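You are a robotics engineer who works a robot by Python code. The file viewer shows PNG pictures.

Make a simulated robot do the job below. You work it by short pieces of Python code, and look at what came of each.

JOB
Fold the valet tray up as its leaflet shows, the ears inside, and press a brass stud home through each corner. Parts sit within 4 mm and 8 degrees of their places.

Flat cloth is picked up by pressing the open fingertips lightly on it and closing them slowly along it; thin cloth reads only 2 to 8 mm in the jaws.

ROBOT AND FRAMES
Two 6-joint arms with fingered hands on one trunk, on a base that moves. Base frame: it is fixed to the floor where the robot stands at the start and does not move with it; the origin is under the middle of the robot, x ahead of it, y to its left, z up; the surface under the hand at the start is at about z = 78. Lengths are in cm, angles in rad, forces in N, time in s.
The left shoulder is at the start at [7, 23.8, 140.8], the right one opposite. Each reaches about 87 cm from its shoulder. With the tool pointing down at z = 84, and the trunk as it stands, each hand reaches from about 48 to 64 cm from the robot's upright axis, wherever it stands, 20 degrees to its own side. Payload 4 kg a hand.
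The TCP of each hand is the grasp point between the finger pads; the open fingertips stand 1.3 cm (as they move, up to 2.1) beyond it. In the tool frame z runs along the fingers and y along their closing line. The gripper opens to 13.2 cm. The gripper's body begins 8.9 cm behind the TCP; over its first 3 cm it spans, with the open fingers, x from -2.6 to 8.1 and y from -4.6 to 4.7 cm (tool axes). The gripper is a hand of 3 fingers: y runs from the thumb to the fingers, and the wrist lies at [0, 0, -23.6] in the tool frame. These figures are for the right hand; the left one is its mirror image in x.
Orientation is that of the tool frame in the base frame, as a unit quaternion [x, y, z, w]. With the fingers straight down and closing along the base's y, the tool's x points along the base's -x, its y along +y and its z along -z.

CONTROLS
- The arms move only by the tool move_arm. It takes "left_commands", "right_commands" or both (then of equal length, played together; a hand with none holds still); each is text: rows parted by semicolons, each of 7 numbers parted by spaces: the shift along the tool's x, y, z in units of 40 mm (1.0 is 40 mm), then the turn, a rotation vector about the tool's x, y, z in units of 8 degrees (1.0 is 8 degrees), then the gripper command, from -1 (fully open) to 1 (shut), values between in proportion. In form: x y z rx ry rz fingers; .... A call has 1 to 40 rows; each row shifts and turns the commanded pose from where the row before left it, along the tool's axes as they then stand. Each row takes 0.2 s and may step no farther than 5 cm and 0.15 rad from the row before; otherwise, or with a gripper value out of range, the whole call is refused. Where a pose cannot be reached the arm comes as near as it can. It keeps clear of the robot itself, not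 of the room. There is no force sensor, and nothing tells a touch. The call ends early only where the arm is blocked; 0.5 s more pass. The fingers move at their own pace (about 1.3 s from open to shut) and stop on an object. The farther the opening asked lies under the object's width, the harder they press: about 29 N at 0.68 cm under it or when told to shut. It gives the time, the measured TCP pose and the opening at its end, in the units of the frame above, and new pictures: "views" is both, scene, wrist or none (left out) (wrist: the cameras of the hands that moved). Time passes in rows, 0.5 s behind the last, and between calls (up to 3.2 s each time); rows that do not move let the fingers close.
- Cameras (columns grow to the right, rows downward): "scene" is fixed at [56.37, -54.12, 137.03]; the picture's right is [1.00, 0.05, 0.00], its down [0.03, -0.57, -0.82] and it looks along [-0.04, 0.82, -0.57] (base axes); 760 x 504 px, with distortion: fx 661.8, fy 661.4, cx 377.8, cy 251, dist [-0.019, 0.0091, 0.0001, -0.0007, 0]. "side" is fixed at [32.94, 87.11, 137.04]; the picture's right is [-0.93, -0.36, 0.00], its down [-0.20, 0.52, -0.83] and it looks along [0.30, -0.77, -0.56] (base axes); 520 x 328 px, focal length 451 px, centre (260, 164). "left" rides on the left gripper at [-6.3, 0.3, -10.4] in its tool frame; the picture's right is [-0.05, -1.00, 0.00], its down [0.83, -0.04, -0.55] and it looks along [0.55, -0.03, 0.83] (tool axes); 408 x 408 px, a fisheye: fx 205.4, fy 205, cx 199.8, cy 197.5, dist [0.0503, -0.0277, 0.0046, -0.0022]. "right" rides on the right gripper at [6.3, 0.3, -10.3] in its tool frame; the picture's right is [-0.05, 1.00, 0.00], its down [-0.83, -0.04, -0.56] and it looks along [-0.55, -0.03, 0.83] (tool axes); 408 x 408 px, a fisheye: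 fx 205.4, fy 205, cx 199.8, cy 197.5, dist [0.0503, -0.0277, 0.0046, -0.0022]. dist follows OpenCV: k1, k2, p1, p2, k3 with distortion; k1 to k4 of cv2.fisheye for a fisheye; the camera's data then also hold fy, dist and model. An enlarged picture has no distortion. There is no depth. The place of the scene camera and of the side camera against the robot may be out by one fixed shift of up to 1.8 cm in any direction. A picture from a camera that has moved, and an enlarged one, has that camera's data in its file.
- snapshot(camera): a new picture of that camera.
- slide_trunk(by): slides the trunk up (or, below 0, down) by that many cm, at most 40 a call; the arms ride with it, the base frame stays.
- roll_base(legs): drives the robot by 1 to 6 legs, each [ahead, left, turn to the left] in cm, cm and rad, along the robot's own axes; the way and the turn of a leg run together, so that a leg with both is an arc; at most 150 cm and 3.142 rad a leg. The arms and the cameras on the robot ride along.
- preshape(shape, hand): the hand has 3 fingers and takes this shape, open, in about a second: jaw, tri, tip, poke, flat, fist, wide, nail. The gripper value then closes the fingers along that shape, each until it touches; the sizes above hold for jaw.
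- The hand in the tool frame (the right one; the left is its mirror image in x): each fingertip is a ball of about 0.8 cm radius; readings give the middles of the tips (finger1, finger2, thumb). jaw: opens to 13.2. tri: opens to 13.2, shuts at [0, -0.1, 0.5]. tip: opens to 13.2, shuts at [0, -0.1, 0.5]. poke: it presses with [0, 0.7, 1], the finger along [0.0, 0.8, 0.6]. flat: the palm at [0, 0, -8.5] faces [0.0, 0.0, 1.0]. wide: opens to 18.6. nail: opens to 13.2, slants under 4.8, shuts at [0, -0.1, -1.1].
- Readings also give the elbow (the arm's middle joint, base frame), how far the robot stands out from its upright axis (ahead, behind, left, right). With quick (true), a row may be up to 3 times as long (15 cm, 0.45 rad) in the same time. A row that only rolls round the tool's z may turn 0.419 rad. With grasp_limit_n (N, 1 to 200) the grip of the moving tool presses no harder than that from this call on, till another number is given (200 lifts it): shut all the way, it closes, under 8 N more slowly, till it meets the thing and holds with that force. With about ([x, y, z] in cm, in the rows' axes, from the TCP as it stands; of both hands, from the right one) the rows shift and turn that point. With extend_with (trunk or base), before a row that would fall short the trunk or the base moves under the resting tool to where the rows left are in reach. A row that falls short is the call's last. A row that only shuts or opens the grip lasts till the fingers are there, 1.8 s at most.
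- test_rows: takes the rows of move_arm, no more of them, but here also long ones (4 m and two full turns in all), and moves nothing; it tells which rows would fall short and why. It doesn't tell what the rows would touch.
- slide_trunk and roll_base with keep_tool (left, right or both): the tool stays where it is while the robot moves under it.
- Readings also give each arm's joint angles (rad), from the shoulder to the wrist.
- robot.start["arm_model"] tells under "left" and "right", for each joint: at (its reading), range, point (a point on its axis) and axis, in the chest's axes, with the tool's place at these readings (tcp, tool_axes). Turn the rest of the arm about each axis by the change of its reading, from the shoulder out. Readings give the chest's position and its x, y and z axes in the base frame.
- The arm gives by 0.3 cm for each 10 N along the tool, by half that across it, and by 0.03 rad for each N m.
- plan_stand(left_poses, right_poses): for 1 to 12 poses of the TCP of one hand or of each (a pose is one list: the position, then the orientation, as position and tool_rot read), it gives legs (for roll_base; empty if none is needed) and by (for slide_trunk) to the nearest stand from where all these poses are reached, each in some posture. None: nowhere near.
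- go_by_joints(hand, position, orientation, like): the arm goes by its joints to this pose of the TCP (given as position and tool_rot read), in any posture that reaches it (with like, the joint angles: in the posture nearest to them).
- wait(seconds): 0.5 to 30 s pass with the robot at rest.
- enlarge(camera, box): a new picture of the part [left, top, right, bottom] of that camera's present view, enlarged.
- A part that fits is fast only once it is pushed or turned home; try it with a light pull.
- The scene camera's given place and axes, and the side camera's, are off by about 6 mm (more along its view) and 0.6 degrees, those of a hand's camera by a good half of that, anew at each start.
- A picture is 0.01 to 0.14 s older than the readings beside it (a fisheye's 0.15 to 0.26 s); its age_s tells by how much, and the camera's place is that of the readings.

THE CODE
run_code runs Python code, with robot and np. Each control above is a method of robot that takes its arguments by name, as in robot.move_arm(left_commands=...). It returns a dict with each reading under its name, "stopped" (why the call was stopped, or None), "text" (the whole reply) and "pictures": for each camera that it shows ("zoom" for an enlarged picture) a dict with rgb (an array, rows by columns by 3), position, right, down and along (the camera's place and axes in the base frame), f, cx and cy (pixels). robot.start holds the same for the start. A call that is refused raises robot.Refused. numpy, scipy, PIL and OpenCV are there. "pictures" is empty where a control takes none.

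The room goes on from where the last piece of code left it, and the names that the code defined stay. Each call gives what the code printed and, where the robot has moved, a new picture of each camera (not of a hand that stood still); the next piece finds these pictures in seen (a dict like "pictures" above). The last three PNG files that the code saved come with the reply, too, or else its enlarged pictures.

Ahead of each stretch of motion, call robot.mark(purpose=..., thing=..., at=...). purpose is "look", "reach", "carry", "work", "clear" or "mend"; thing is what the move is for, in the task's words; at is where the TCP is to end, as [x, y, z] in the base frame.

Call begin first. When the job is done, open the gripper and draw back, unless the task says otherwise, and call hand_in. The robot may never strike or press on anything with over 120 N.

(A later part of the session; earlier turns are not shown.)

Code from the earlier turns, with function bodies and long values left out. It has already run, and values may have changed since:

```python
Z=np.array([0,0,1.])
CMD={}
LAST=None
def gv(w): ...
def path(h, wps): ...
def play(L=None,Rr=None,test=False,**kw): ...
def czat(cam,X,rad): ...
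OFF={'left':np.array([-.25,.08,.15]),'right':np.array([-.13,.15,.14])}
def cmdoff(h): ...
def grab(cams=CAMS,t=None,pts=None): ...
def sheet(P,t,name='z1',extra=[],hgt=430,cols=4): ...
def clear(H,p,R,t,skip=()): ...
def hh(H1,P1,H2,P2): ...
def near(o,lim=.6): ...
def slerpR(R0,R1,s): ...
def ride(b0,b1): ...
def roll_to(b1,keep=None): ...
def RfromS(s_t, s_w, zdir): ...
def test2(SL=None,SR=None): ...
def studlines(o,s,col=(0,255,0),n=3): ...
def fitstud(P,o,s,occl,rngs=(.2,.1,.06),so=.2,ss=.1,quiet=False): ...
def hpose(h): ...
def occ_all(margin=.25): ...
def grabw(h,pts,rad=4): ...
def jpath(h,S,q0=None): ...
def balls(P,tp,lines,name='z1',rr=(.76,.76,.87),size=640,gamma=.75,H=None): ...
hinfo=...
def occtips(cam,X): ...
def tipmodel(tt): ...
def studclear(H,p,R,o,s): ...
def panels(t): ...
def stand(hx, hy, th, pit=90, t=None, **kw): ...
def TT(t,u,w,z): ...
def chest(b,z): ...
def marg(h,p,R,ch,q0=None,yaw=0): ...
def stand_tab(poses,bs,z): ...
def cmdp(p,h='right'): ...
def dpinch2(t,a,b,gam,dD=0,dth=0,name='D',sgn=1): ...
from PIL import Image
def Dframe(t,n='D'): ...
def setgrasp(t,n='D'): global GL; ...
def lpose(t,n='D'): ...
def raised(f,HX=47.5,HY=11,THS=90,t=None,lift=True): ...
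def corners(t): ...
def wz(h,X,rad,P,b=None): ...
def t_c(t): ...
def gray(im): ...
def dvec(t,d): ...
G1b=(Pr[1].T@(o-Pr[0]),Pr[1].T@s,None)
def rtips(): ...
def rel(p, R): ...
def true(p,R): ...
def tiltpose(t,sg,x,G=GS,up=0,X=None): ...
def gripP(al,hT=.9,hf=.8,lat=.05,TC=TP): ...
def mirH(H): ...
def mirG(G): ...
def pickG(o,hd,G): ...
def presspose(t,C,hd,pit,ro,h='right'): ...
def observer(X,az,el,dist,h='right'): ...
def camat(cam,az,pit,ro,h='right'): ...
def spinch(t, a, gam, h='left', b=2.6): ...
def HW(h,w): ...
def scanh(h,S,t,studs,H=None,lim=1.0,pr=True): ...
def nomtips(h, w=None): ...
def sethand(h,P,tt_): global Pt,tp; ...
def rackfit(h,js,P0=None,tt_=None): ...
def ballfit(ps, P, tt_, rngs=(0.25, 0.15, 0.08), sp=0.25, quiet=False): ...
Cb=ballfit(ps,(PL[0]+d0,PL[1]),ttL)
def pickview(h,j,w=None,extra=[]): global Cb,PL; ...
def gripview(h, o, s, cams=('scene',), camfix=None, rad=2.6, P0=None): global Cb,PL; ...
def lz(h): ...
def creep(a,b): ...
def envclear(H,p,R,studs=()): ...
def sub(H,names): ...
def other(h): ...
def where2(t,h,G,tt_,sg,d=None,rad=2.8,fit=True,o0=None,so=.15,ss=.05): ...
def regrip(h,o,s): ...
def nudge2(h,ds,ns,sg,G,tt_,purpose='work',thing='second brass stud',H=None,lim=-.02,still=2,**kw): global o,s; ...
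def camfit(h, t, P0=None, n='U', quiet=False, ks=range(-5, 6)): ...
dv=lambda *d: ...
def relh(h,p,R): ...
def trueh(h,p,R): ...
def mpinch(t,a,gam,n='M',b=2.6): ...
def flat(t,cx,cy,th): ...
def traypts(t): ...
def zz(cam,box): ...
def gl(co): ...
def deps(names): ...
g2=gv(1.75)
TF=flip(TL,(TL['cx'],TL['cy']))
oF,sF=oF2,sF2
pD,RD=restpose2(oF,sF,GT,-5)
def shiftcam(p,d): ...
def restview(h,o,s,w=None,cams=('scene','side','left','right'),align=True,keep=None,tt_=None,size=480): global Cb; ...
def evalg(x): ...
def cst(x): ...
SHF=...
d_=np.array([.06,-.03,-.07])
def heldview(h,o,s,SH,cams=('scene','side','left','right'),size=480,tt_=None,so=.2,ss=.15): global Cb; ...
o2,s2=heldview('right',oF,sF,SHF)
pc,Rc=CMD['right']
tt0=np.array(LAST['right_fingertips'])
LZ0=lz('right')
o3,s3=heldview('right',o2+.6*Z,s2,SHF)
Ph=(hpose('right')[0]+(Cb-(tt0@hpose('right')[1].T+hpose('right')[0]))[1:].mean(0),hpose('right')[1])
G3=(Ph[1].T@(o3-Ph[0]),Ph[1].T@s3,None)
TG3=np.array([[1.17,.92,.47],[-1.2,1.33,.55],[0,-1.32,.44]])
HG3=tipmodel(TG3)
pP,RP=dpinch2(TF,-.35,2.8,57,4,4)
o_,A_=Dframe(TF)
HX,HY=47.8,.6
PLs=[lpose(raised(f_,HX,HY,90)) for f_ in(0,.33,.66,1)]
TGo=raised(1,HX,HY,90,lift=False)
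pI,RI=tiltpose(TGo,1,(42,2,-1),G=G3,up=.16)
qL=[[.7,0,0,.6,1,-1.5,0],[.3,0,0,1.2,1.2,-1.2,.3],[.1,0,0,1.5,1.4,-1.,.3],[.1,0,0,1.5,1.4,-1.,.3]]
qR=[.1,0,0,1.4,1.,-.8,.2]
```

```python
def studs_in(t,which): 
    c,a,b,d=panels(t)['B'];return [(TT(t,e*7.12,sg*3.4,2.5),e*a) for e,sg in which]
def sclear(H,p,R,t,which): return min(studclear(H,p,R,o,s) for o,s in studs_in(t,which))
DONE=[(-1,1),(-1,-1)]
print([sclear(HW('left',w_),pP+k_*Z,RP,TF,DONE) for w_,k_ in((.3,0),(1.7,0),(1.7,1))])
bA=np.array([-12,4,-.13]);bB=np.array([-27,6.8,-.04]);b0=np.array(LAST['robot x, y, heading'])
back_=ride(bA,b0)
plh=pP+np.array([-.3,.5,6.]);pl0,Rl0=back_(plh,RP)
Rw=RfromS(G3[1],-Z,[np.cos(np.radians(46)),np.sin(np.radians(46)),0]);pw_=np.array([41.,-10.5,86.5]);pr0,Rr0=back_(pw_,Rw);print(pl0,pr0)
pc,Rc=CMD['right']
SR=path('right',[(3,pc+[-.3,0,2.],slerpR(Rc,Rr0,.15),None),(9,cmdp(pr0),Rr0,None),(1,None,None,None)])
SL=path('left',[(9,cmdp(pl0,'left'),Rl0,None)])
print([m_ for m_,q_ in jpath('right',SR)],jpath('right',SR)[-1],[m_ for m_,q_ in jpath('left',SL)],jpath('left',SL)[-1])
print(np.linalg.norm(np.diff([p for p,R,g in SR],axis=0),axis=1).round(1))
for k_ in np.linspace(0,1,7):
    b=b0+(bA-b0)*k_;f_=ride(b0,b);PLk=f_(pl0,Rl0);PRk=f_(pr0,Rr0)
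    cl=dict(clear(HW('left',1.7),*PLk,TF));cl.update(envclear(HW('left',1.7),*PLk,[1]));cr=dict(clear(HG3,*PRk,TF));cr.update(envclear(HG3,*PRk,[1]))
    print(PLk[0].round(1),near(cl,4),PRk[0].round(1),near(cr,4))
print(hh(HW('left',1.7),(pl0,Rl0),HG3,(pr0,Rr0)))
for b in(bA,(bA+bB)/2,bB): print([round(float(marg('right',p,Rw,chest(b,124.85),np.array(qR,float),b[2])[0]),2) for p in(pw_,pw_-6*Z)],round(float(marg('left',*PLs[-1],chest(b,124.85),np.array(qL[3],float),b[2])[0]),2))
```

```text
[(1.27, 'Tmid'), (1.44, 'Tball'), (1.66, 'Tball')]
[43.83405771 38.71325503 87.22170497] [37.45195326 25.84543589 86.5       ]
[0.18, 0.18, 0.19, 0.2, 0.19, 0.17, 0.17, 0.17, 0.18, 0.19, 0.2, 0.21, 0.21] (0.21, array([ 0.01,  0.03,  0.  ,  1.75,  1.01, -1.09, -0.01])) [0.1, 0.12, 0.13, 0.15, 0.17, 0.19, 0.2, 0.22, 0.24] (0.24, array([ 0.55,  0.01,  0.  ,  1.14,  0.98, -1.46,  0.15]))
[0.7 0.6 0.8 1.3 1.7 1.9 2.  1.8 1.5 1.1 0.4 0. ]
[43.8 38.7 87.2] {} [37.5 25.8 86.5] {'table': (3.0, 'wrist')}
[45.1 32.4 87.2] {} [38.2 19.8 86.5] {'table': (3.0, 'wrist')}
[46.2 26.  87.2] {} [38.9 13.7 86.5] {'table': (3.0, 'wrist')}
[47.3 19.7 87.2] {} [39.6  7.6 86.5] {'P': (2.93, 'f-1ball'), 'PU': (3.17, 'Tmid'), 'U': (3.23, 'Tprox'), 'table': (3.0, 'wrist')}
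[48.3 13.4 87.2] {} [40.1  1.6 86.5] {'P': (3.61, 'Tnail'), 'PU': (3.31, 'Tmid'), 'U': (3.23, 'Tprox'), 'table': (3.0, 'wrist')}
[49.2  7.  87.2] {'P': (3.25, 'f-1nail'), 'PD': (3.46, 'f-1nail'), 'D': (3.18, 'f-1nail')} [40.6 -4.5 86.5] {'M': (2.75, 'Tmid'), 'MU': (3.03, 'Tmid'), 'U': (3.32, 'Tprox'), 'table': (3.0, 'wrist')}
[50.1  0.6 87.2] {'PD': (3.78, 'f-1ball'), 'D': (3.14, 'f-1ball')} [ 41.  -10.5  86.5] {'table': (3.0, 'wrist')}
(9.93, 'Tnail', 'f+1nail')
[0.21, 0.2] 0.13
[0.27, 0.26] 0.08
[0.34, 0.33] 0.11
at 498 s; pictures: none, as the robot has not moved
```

```python
w,m=scanh('right',SR,TF,[1],H=HG3,lim=.4)
if w>.4 and test2(SL,SR):
    robot.mark(purpose='carry',thing='brass stud',at=[float(v) for v in pw_])
    r=play(SL,SR)
    try: print('creep',creep(LZ0,lz('right')))
    except Exception as e: print(e)
    if LAST['right_grip_width']>.8:
        r=roll_to(bA)
        try: print('creep',creep(LZ0,lz('right')))
        except Exception as e: print(e)
    Image.fromarray(np.hstack([LZ0,lz('right')])).save('z1.png')
```

```text
least clearance 1.36 margin 0.17
t 500.5 stopped None base [-17.44, 28.32, 0.092] chest [-17.56, 28.33, 124.87]
left [43.68 38.69 87.26] err [-0.58 -0.14  0.23] rot [-0.2  0.1  0.3] w 1.68 [[-1.17, 1.69, 0.56], [1.19, 1.69, 0.62], [0.05, -1.77, 0.38]] [0.538, 0.003, 0.0, 1.169, 0.976, -1.459, 0.164]
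right [37.41 25.62 86.57] err [ 0.22 -0.68  0.49] rot [0.2 0.3 0.7] w 1.04 [[1.15, 0.92, 0.47], [-1.14, 1.4, 0.65], [-0.01, -1.38, 0.44]] [0.01, 0.058, 0.0, 1.758, 1.038, -1.094, -0.005]
creep [-0.02775394 -0.0581395 ]
t 502.8 stopped None base [-12.41, 3.74, -0.13] chest [-12.04, 3.56, 124.92]
left [50.    0.16 87.27] err [-0.09 -0.25  0.24] rot [-0.2  0.1  0.3] w 1.68 [[-1.17, 1.69, 0.56], [1.19, 1.69, 0.62], [0.05, -1.77, 0.38]] [0.538, 0.003, 0.0, 1.168, 0.976, -1.457, 0.164]
right [ 40.94 -11.28  86.57] err [ 0.5  -1.02  0.49] rot [0.3 0.3 0.7] w 1.04 [[1.15, 0.92, 0.47], [-1.14, 1.4, 0.65], [-0.01, -1.38, 0.44]] [0.01, 0.058, 0.0, 1.756, 1.038, -1.096, -0.005]
left [-0.43 -0.12  0.19] (array([-0.04, -0.15,  0.17]), array([-0.06, -0.1 ,  0.07]))
right [ 0.26 -0.45  0.42] (array([ 0.46, -0.9 ,  0.49]), array([ 0.04, -0.11, -0.  ]))
creep [-0.02063835 -0.03871759]
at 503 s; pictures: scene, right, left, side, z1.png
```

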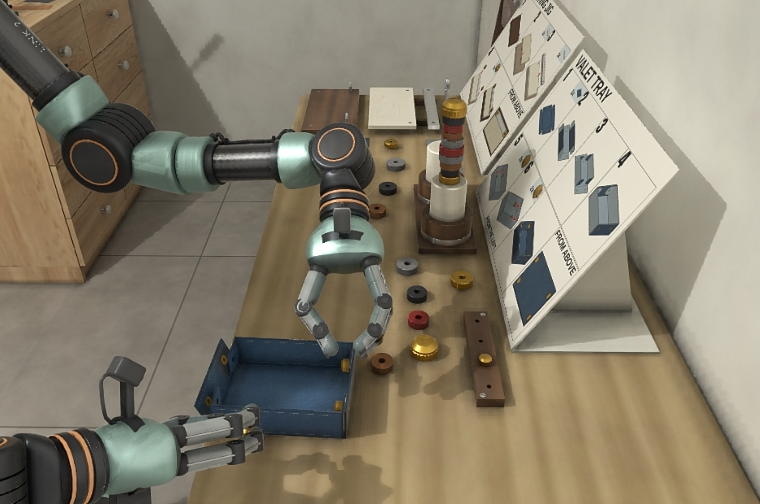

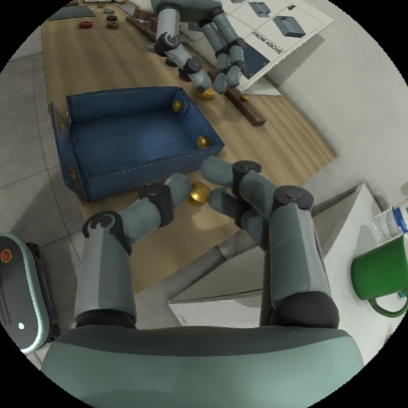

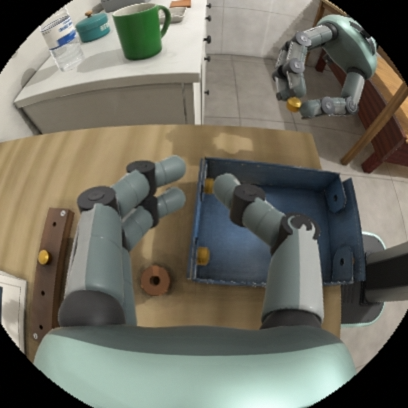

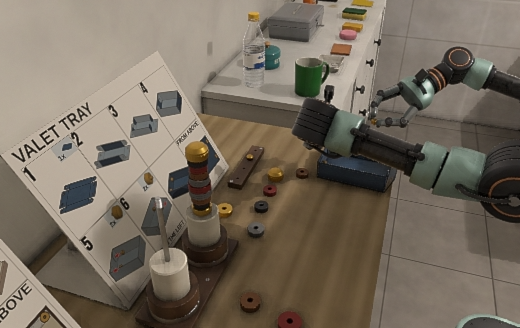

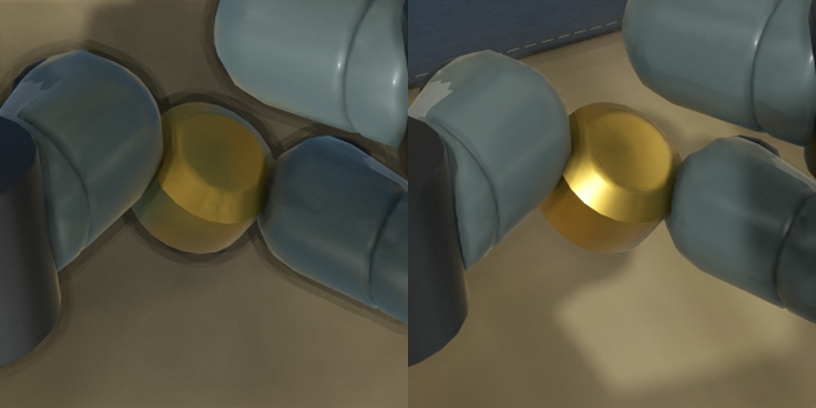

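```python
OFF['left']=np.array([-.07,-.2,.2]);OFF['right']=np.array([.48,-.96,.49])
OCC=occ_all();P=grab(('scene',),TF)+grabw('left',[TT(TF,a_,0,2) for a_ in(5,-6)],6.5)+grabw('right',[TT(TF,a_,0,2) for a_ in(5,-6)],6.5)
t_=fit2(P,['cx','cy','th','U','PU','MU'],TF,rngs=(.4,.2,.1))[0];sheet(P,t_,hgt=560,cols=3)
Pl=hpose('left');tl_=np.array(LAST['left_fingertips']);sethand('left',Pl,tl_);X=Pl[0]
ps=[czat('scene',X,3.5),wz('right',X,3.5,hpose('right'))];Cb=ballfit(ps,Pl,tl_)
```

```text
{'cx': 42.98, 'cy': -0.11, 'th': 88.91, 'U': 69.13, 'PU': 88.04, 'MU': 86.85} {'P': 281, 'PU': 94, 'M': 293, 'MU': 75, 'U': 175, 'PD': 31, 'MD': 19, 'D': 40} med res mm 0.16 {'left': [0.09, -0.12, 0.24], 'right': [0.18, -0.14, 0.41], 'scene': [0.01, 0.19, 0.19]}
balls: shift [-0.05 -0.22  0.16] each (tool) [[-0.01, -0.05, -0.01], [0.02, -0.01, -0.02], [-0.03, 0.08, 0.05]] res 0.021 [15, 7, 14, 0, 12, 12]
at 503 s; pictures: z1.png
```

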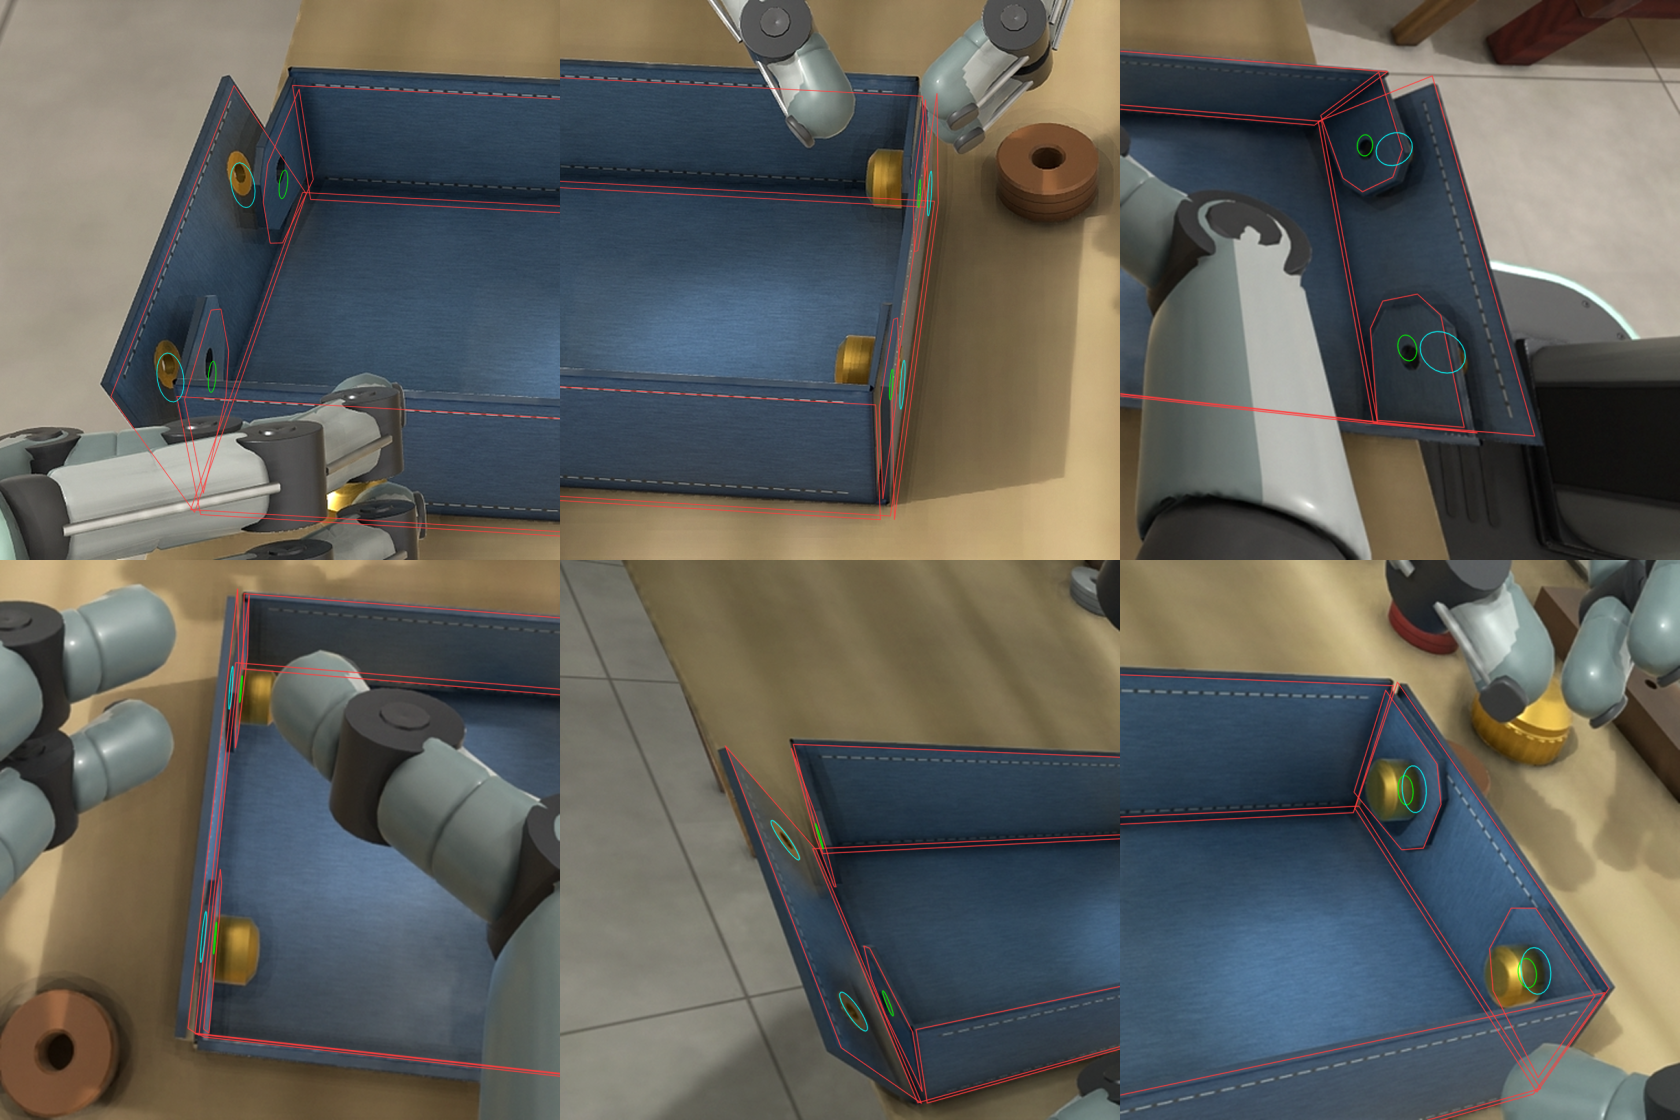

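```python
TF.update(U=68.)
for dD,dth in((0,0),(2,2),(4,4)):
    pP,RP2=dpinch2(TF,-.35,2.8,57,dD,dth);print(dD,[near(clear(HW('left',w_),pP,RP2,TF),1.) for w_ in(.3,1.7)],near(envclear(HW('left',1.7),pP,RP2,[1]),3),sclear(HW('left',.3),pP,RP2,TF,DONE))
pP,RP=dpinch2(TF,-.35,2.8,57,1,1);pP=pP+[.08,0,0];pc=cmdp(pP,'left');gL=gv(1.7)
SL=path('left',[(3,pc+[0,0,2.8],RP,gL),(4,pc,RP,gL),(1,pc,RP,gL)])
w,m=scanh('left',SL,TF,[1],lim=.7)
if w>.45 and m>.03 and test2(SL,None):
    robot.mark(purpose='reach',thing='studded end wall of the valet tray',at=[float(v) for v in pP.round(1)])
    r=play(SL+[(pc,RP,1),(pc,RP,1)],None,grasp_limit_n=22);print(cmdoff('left'))
    OCC=occ_all();P=grab(('scene',),TF)+grabw('left',[TT(TF,a_,0,2) for a_ in(5,-6)],6.5)+grabw('right',[TT(TF,a_,0,2) for a_ in(5,-6)],6.5)
    sheet(P,TF,hgt=500,cols=3)
```

```text
0 [{'P': (0.97, 'Tprox'), 'MD': (0.77, 'f+1ball'), 'D': (0.09, 'f+1ball')}, {'P': (0.96, 'Tprox'), 'D': (0.79, 'f+1ball')}] {'wash': (2.16, 'f-1mid'), 'table': (1.02, 'f-1nail')} (1.12, 'Tmid')
2 [{'P': (0.94, 'Tprox'), 'MD': (0.8, 'f+1ball'), 'D': (0.08, 'f+1ball')}, {'P': (0.94, 'Tprox'), 'D': (0.78, 'f+1ball')}] {'wash': (2.17, 'f-1mid'), 'table': (1.09, 'f-1nail')} (1.19, 'Tmid')
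4 [{'P': (0.88, 'Tprox'), 'MD': (0.81, 'f+1ball'), 'D': (0.06, 'f+1ball')}, {'P': (0.89, 'Tprox'), 'D': (0.76, 'f+1ball')}] {'wash': (2.2, 'f-1mid'), 'table': (1.15, 'f-1nail')} (1.27, 'Tmid')
least clearance 0.74 margin 0.24
t 505.7 stopped None base [-12.41, 3.74, -0.13] chest [-11.9, 3.58, 124.86]
left [50.49  0.13 81.06] err [-0.05 -0.22  0.04] rot [-0.4 -0.   0.5] w 0.0 [[-1.25, 0.56, 0.37], [1.2, 0.52, 0.44], [-0.02, -0.82, 0.29]] [0.651, 0.009, 0.0, 0.789, 1.021, -1.382, -0.049]
right [ 40.94 -11.09  86.53] err [ 0.5  -0.83  0.45] rot [0.1 0.4 0.8] w 1.04 [[1.15, 0.92, 0.47], [-1.14, 1.4, 0.65], [-0.01, -1.38, 0.44]] [0.01, 0.058, 0.0, 1.758, 1.038, -1.096, -0.005]
(array([-0.03, -0.19,  0.12]), array([-0.02, -0.02, -0.08]))
at 506 s; pictures: scene, left, side, z1.png
```

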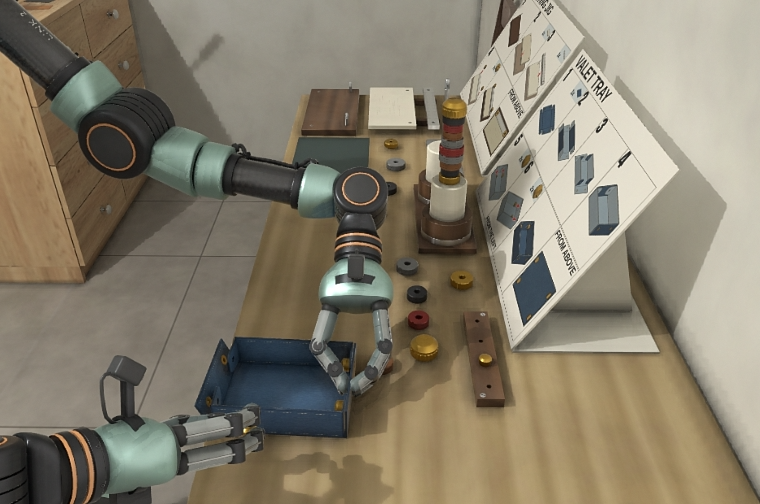

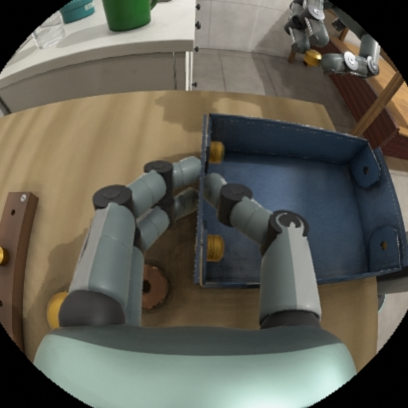

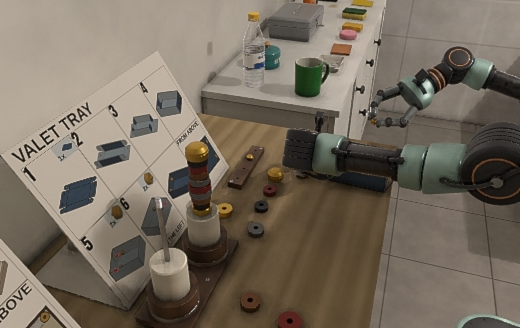

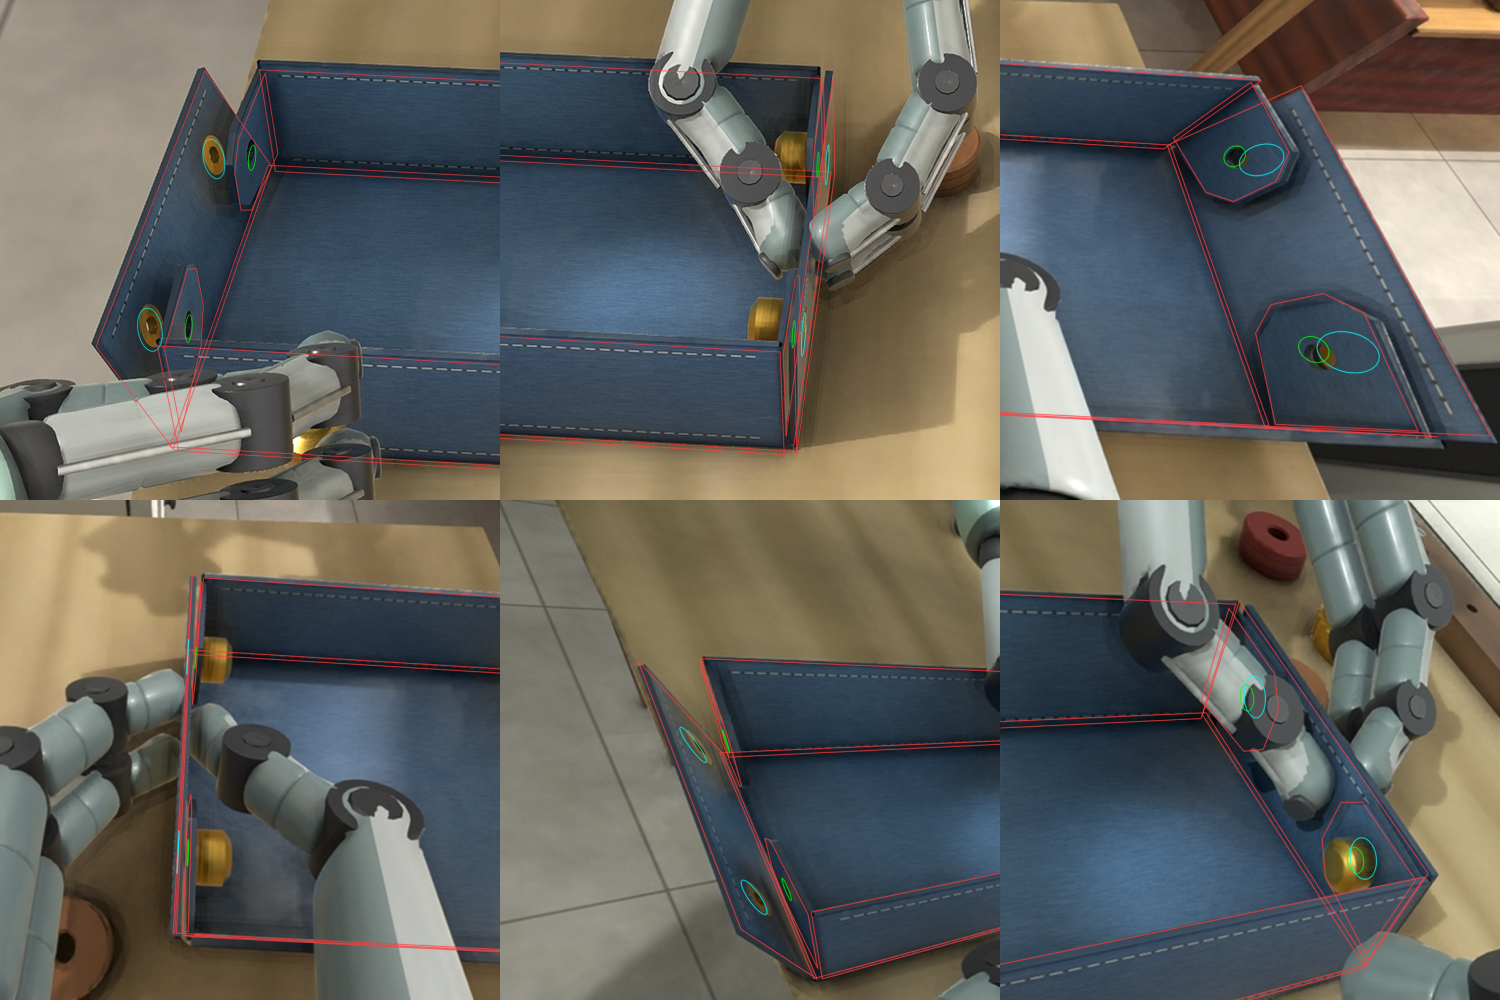

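```python
OFF['left']=np.array([-.04,-.2,.08]);setgrasp(TF)
n=16;v=np.minimum(np.minimum(np.arange(1,n+1)/2.5,(n+1-np.arange(1,n+1))/2.5),1);fs=np.cumsum(v)/v.sum();SL=[]
for f_ in fs:
    ts=raised(f_,HX,HY,90);ts['z']+=.9*min(1,f_*2);p,R=lpose(ts);SL.append((cmdp(p,'left'),R,1))
SL+=[SL[-1]];TH=dict(ts)
wm=9
for (p,R,g),f_ in zip(SL,fs):
    ts=raised(f_,HX,HY,90);ts['z']+=.9*min(1,f_*2);e=envclear(HW('left',.3),p+OFF['left'],R,[1]);c=clear(HG3,*hpose('right'),ts);o_=hh(HW('left',.3),(p+OFF['left'],R),HG3,hpose('right'))
    wm=min(wm,o_[0],*[x_[0] for x_ in e.values()],*[x_[0] for x_ in c.values()])
mm=[m_ for m_,q_ in jpath('left',SL)];print(wm,mm,traypts(TH)[:,2].min()-78.05)
if wm>.9 and min(mm)>.03 and test2(SL,None):
    robot.mark(purpose='carry',thing='valet tray',at=[float(v) for v in (SL[-1][0]+OFF['left']).round(1)])
    r=play(SL,None);print(cmdoff('left'))
    OCC=occ_all();P=grab(('scene','side'),TH,[TT(TH,5,0,2),TT(TH,-5,0,2)])+grabw('left',[TT(TH,7,0,2)],6.5)+grabw('right',[TT(TH,5,0,2)],6.5)
    TH=fit2(P,['cx','cy','z','th','pit','rx','U'],TH,rngs=(.7,.4,.2,.1))[0];sheet(P,TH,hgt=500,cols=3);corners(TH)
```

```text
1.68 [0.25, 0.23, 0.21, 0.19, 0.18, 0.17, 0.16, 0.16, 0.15, 0.15, 0.14, 0.14, 0.14, 0.14, 0.13, 0.14, 0.14] 1.0000000000000142
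t 509.4 stopped None base [-12.41, 3.74, -0.13] chest [-12.09, 3.61, 124.81]
left [44.91  0.78 95.92] err [ 0.02 -0.09  0.25] rot [-0.2  0.1  0. ] w 0.0 [[-1.25, 0.56, 0.37], [1.2, 0.52, 0.44], [-0.02, -0.82, 0.29]] [0.0, -0.047, 0.0, 1.749, 1.403, -0.881, -1.354]
right [ 40.94 -11.09  86.53] err [ 0.5  -0.83  0.45] rot [0.1 0.4 0.8] w 1.04 [[1.15, 0.92, 0.47], [-1.14, 1.4, 0.65], [-0.01, -1.38, 0.44]] [0.012, 0.058, 0.0, 1.754, 1.038, -1.096, -0.005]
(array([-0.  , -0.22,  0.14]), array([0.02, 0.13, 0.11]))
{'cx': 47.51, 'cy': 0.88, 'z': 88.34, 'th': 90.27, 'pit': 87.67, 'rx': 0.38, 'U': 85.95} {'M': 336, 'U': 100, 'D': 95, 'P': 168, 'PU': 102, 'MU': 90} med res mm 0.21 {'left': [-0.08, -0.06, 0.15], 'right': [-0.13, -0.43, -0.04], 'scene': [-0.02, -0.0, 0.1], 'side': [0.02, -0.06, 0.03]}
U corners (outer face) [array([47.18,  6.43, 80.78]), array([42.98,  6.42, 80.66]), array([47.23, -4.57, 80.71]), array([43.03, -4.58, 80.58])]
at 509 s; pictures: scene, left, side, z1.png
```

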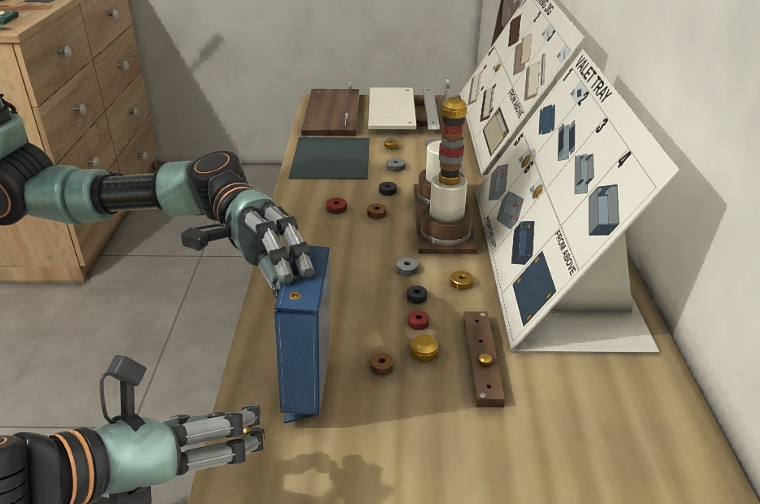

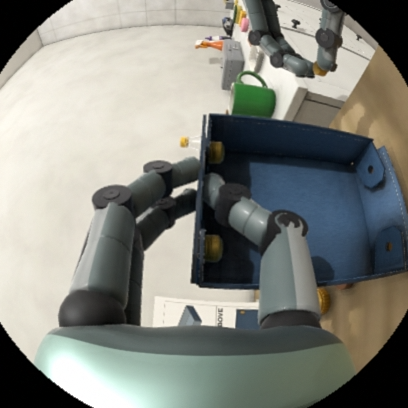

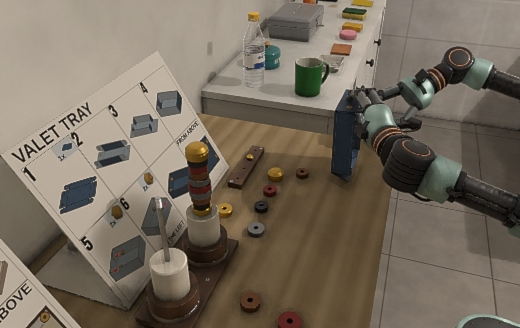

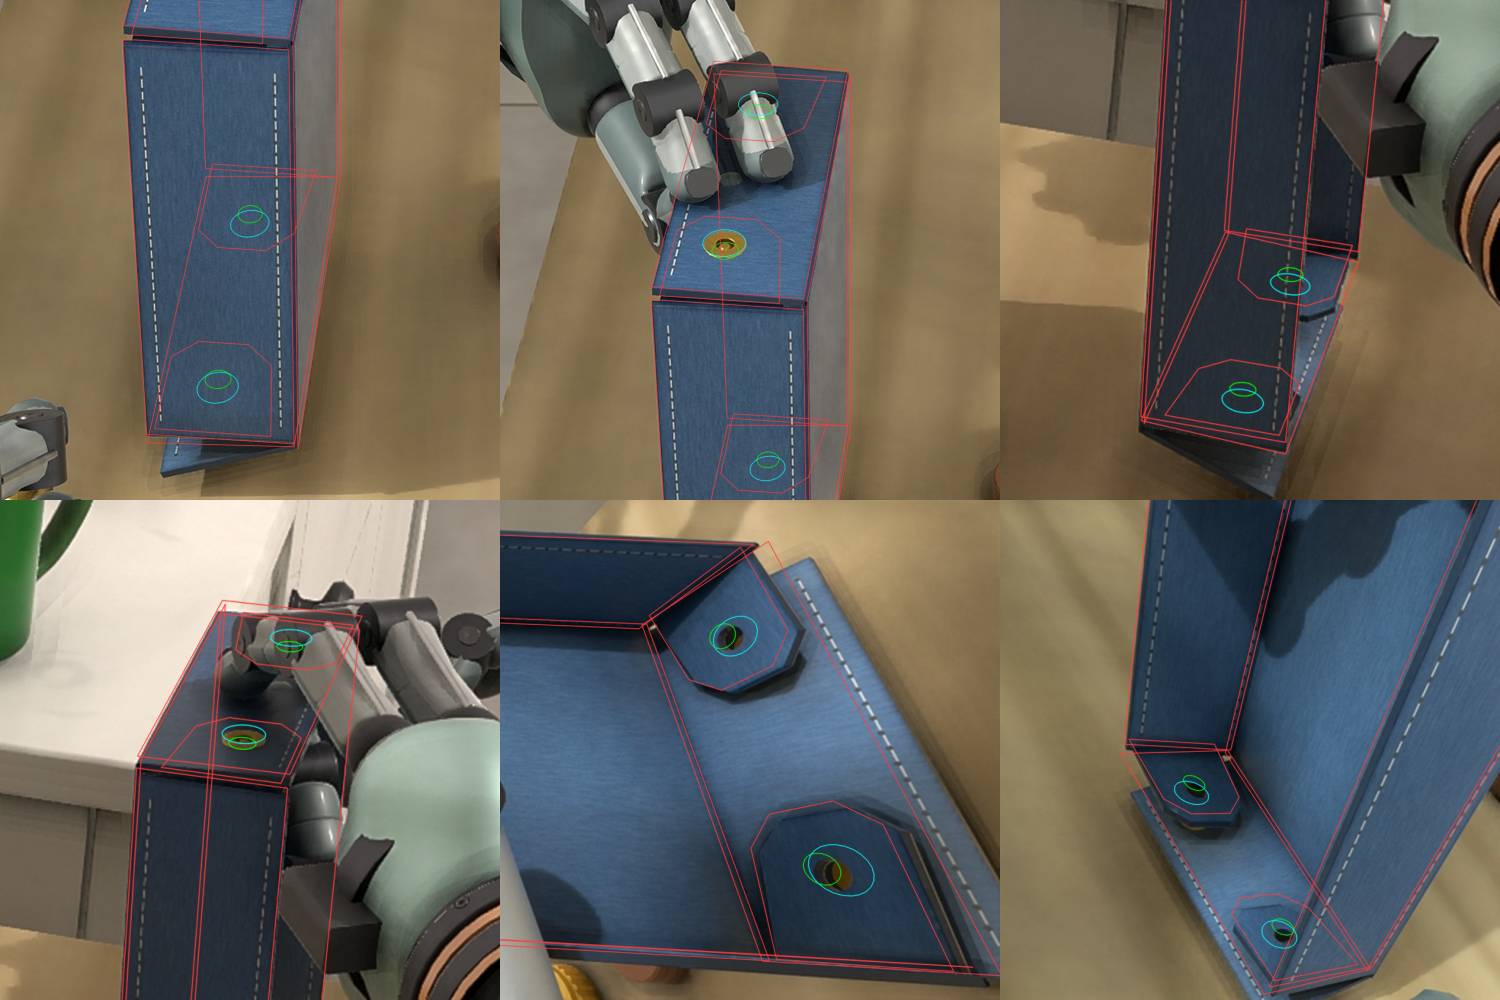

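```python
TH=dict(TH,U=68.);setgrasp(TH)
b0=np.array(LAST['robot x, y, heading']);ok=True;ql=LAST['left_joint angles'];qr=LAST['right_joint angles']
for k_ in np.linspace(0,1,6):
    b=b0+(bB-b0)*k_;ml,ql=marg('left',*hpose('left'),chest(b,124.85),ql,b[2]);mr,qr=marg('right',*hpose('right'),chest(b,124.85),qr,b[2]);print(b.round(2),round(ml,2),round(mr,2));ok&=min(ml,mr)>.04
TGo=stand(47.4,.9,90,90,t=TH,U=90.);pI,RI=tiltpose(TGo,1,(42,2,-1),G=G3,up=.2)
stand_tab([('left',*lpose(TGo),ql),('right',pI,RI,qR)],[bB,bB+[0,.6,0],bB+[0,1.2,0],bB+[-1,.6,0],bB+[0,2.,-.02]],124.85)
```

```text
[-12.41   3.74  -0.13] 0.14 0.22
[-15.33   4.35  -0.11] 0.11 0.25
[-18.25   4.96  -0.09] 0.09 0.27
[-21.16   5.58  -0.08] 0.07 0.3
[-24.08   6.19  -0.06] 0.08 0.32
[-27.     6.8   -0.04] 0.1 0.35
[-27.     6.8   -0.04] [0.11, 0.07]
[-27.     7.4   -0.04] [0.1, 0.08]
[-27.     8.    -0.04] [0.09, 0.09]
[-28.     7.4   -0.04] [0.11, 0.1]
[-27.     8.8   -0.06] [0.1, 0.1]
at 509 s; pictures: none, as the robot has not moved
```

```python
bB=np.array([-27.3,7.5,-.04])
robot.mark(purpose='carry',thing='brass stud',at=[float(v) for v in pI.round(1)])
r=roll_to(bB,keep='both')
OCC=occ_all();P=grab(('scene','side'),TH,[TT(TH,5,0,2),TT(TH,-5,0,2)])+grabw('left',[TT(TH,7,0,2)],6.5)+grabw('right',[TT(TH,5,0,2)],6.5)
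TH=fit2(P,['cx','cy','z','th','pit','rx','U'],TH,rngs=(.5,.3,.2,.1))[0];sheet(P,TH,hgt=500,cols=3);corners(TH)
print(creep(LZ0,lz('right')))
```

```text
t 513.5 stopped None base [-27.34, 7.03, -0.036] chest [-26.79, 7.38, 124.73]
left [44.94  0.51 95.91] err [ 0.05 -0.36  0.24] rot [-0.2  0.1  0.5] w 0.0 [[-1.25, 0.56, 0.37], [1.2, 0.52, 0.44], [-0.02, -0.82, 0.29]] [0.588, -0.161, 0.0, 0.923, 1.517, -0.853, -1.658]
right [ 40.93 -11.28  86.71] err [ 0.49 -1.02  0.63] rot [0.1 0.4 0.6] w 1.04 [[1.15, 0.92, 0.47], [-1.14, 1.4, 0.65], [-0.01, -1.38, 0.44]] [0.429, 0.183, 0.0, 1.189, 1.21, -1.012, -0.138]
left [-0.04 -0.2   0.08] (array([-0.1 , -0.32,  0.24]), array([ 0.16, -0.04,  0.  ]))
right [ 0.48 -0.96  0.49] (array([ 0.39, -1.06,  0.56]), array([0.1 , 0.05, 0.07]))
{'cx': 47.38, 'cy': 0.7, 'z': 88.32, 'th': 90.91, 'pit': 86.94, 'rx': 0.43, 'U': 71.79} {'M': 322, 'U': 171, 'D': 110, 'P': 169, 'MU': 92, 'PD': 1, 'PU': 93} med res mm 0.19 {'left': [0.06, -0.15, 0.19], 'right': [-0.1, -0.35, -0.01], 'scene': [-0.05, -0.04, 0.12], 'side': [0.0, -0.08, 0.04]}
U corners (outer face) [array([46.92,  6.25, 80.78]), array([42.86,  6.2 , 79.68]), array([47.09, -4.74, 80.69]), array([43.04, -4.8 , 79.59])]
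[-0.01948575 -0.03891619]
at 513 s; pictures: scene, side, z1.png
```

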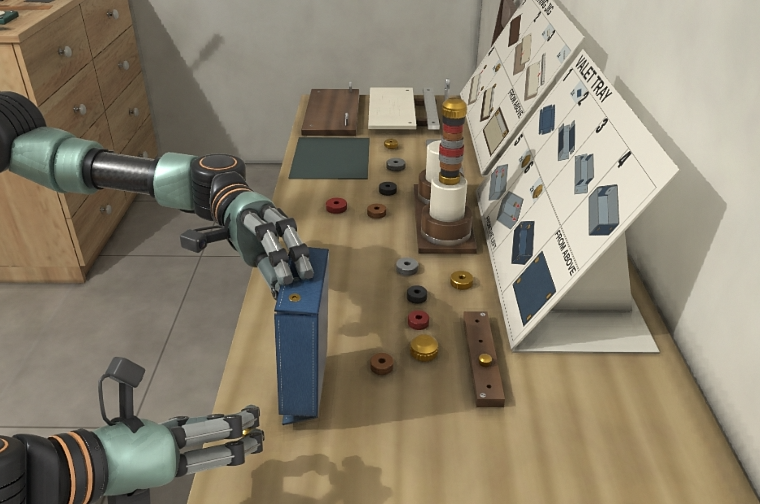

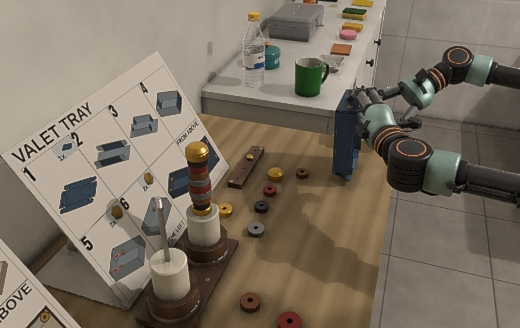

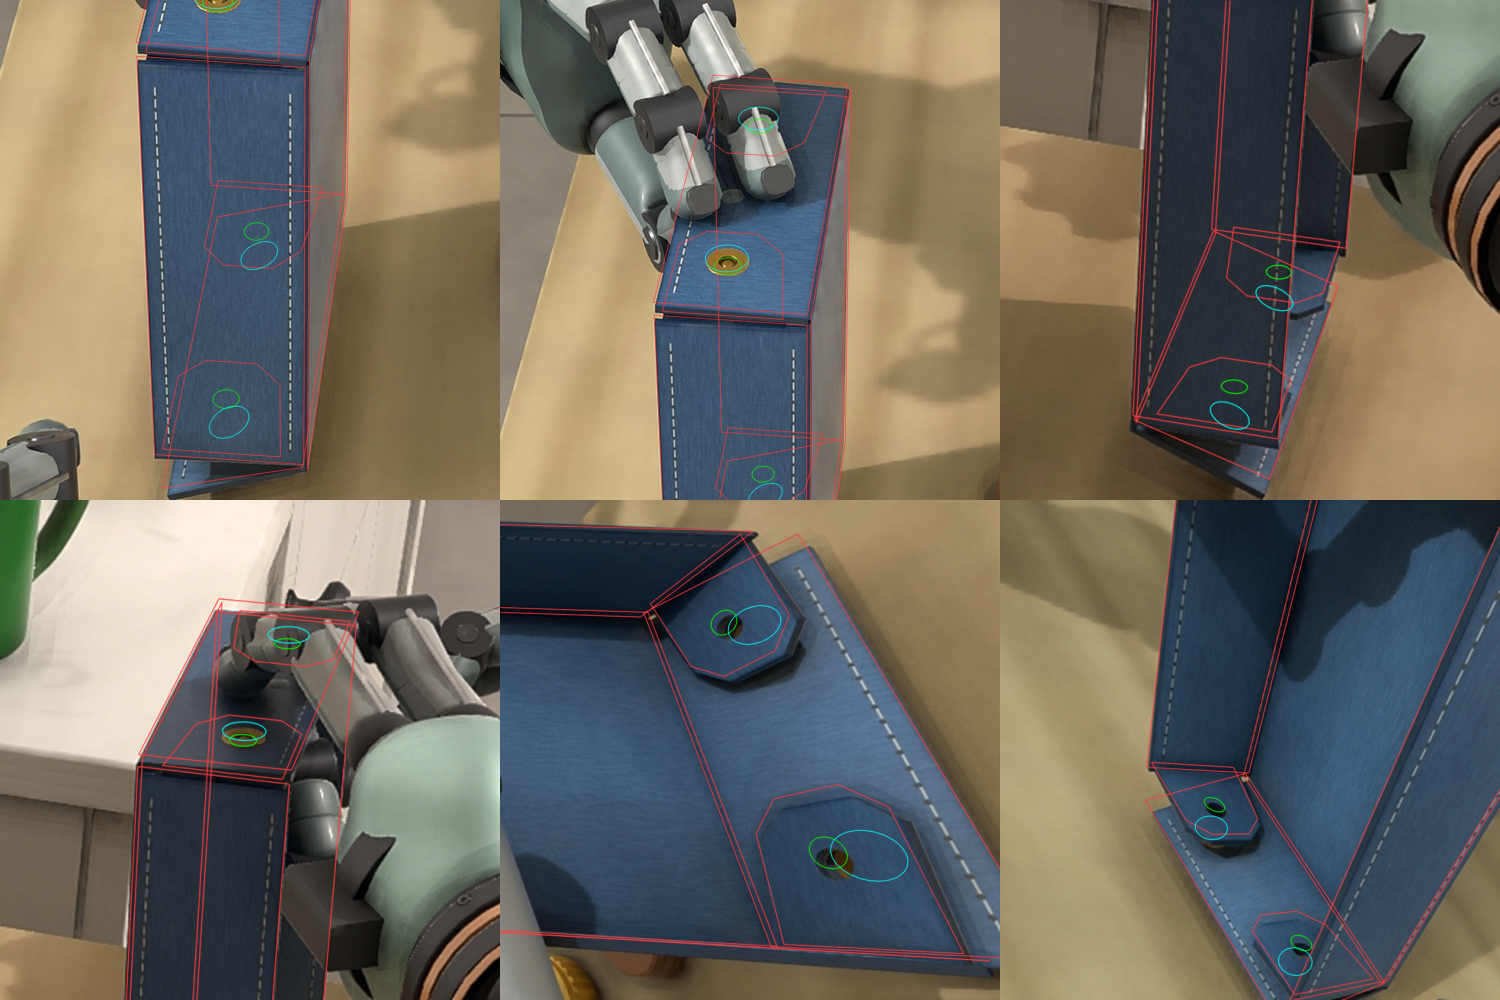

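```python
OFF['left']=np.array([-.03,-.34,.24]);OFF['right']=np.array([.43,-1.04,.6]);setgrasp(TH)
Tm=stand(47.35,.7,90.3,89.2,t=TH,U=90.);Tm['rx']=0
pl,Rl=lpose(Tm);print(pl-hpose('left')[0])
pcl=cmdp(pl,'left')
SL=path('left',[(3,pcl+[0,0,1.7],Rl,1),(5,pcl+[0,0,-.12],Rl,1),(2,None,None,None)])
TGo=stand(47.6,.7,90.3,90,t=TH,U=90.);pI,RI=tiltpose(TGo,1,(42,2,-1),G=G3,up=.16)
SR=path('right',[(4,cmdp(pI+[-5.2,-11,3.6]),slerpR(CMD['right'][1],RI,.5),None),(5,cmdp(pI+[-5.3,-4.6,2.]),RI,None),(1,None,None,None)])
wm=9
for (p,R,g),(p2,R2,g_) in zip(SR,SL):
    c=clear(HG3,p+OFF['right'],R,TGo);o_=hh(HW('left',.3),(p2+OFF['left'],R2),HG3,(p+OFF['right'],R));wm=min(wm,o_[0],*[x_[0] for x_ in c.values()]);print((p+OFF['right']).round(1),near(c,2),o_)
mm=[m_ for m_,q_ in jpath('right',SR)+jpath('left',SL)];print(wm,mm)
if wm>1. and min(mm)>.03 and test2(SL,SR):
    robot.mark(purpose='carry',thing='valet tray and brass stud',at=[float(v) for v in pl.round(1)])
    r=play(SL,SR);print(cmdoff('left'),cmdoff('right'))
    OCC=occ_all();P=grab(('scene','side'),TGo,[TT(TGo,5,0,2),TT(TGo,-5,0,2)])+grabw('left',[TT(TGo,7,0,2)],6.5)+grabw('right',[TT(TGo,6,1,2)],6.5)
    TS=fit2(P,['cx','cy','z','th','pit','rx','U'],TGo,rngs=(.5,.3,.2,.1))[0];sheet(P,TS,hgt=560,cols=3);corners(TS)
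```

```text
[-0.22283507  0.08000773 -2.77441399]
[ 40.3 -10.3  85.8] {} (11.23, 'Tnail', 'f+1nail')
[39.9 -9.3 84.9] {} (10.9, 'Tnail', 'f+1nail')
[39.5 -8.2 84.2] {} (10.48, 'Tmid', 'f+1nail')
[39.4 -7.  83.7] {} (9.77, 'Tmid', 'f+1nail')
[39.3 -5.6 83.2] {} (8.74, 'Tmid', 'f+1nail')
[39.3 -3.9 82.8] {'M': (1.78, 'f-1nail')} (7.5, 'Tprox', 'f+1nail')
[39.3 -2.3 82.4] {'M': (1.48, 'f-1mid')} (6.33, 'Tprox', 'f+1ball')
[39.3 -1.1 82.2] {'M': (1.64, 'f-1mid')} (5.6, 'Tprox', 'f+1ball')
[39.3 -0.6 82.1] {'M': (1.83, 'f-1mid')} (5.36, 'Tprox', 'f+1dist')
[39.3 -0.6 82.1] {'M': (1.83, 'f-1mid')} (5.36, 'Tprox', 'f+1dist')
1.48 [0.35, 0.32, 0.29, 0.27, 0.23, 0.19, 0.16, 0.13, 0.12, 0.12, 0.09, 0.09, 0.09, 0.1, 0.1, 0.1, 0.1, 0.1, 0.1, 0.1]
t 515.6 stopped None base [-27.34, 7.03, -0.036] chest [-26.88, 7.48, 124.86]
left [44.55  0.57 93.11] err [-0.11 -0.38  0.34] rot [-0.3 -0.   0.6] w 0.0 [[-1.17, 0.68, 0.52], [1.23, 0.63, 0.53], [-0.02, -0.66, 0.26]] [0.625, -0.148, 0.0, 0.75, 1.679, -0.876, -1.89]
right [39.21 -0.63 82.03] err [ 0.39 -1.04  0.53] rot [-0.2  0.1  0.7] w 1.04 [[1.15, 0.92, 0.47], [-1.14, 1.4, 0.65], [-0.01, -1.38, 0.44]] [0.326, -0.058, 0.0, 1.211, 1.004, -0.843, -0.117]
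(array([-0.13, -0.33,  0.19]), array([ 0.02, -0.05,  0.15])) (array([ 0.26, -1.1 ,  0.55]), array([ 0.12,  0.07, -0.01]))
{'cx': 47.38, 'cy': 0.86, 'z': 85.68, 'th': 90.6, 'pit': 89.39, 'rx': 0.03, 'U': 90.54} {'M': 187, 'U': 94, 'D': 116, 'P': 128, 'MU': 39, 'PD': 1, 'PU': 94} med res mm 0.2 {'left': [0.19, -0.05, 0.02], 'right': [-0.17, -0.22, 0.16], 'scene': [-0.02, -0.08, 0.01], 'side': [-0.0, -0.02, 0.05]}
U corners (outer face) [array([47.24,  6.36, 78.08]), array([43.04,  6.32, 78.17]), array([47.36, -4.64, 78.08]), array([43.16, -4.68, 78.16])]
at 516 s; pictures: scene, right, left, side, z1.png
```

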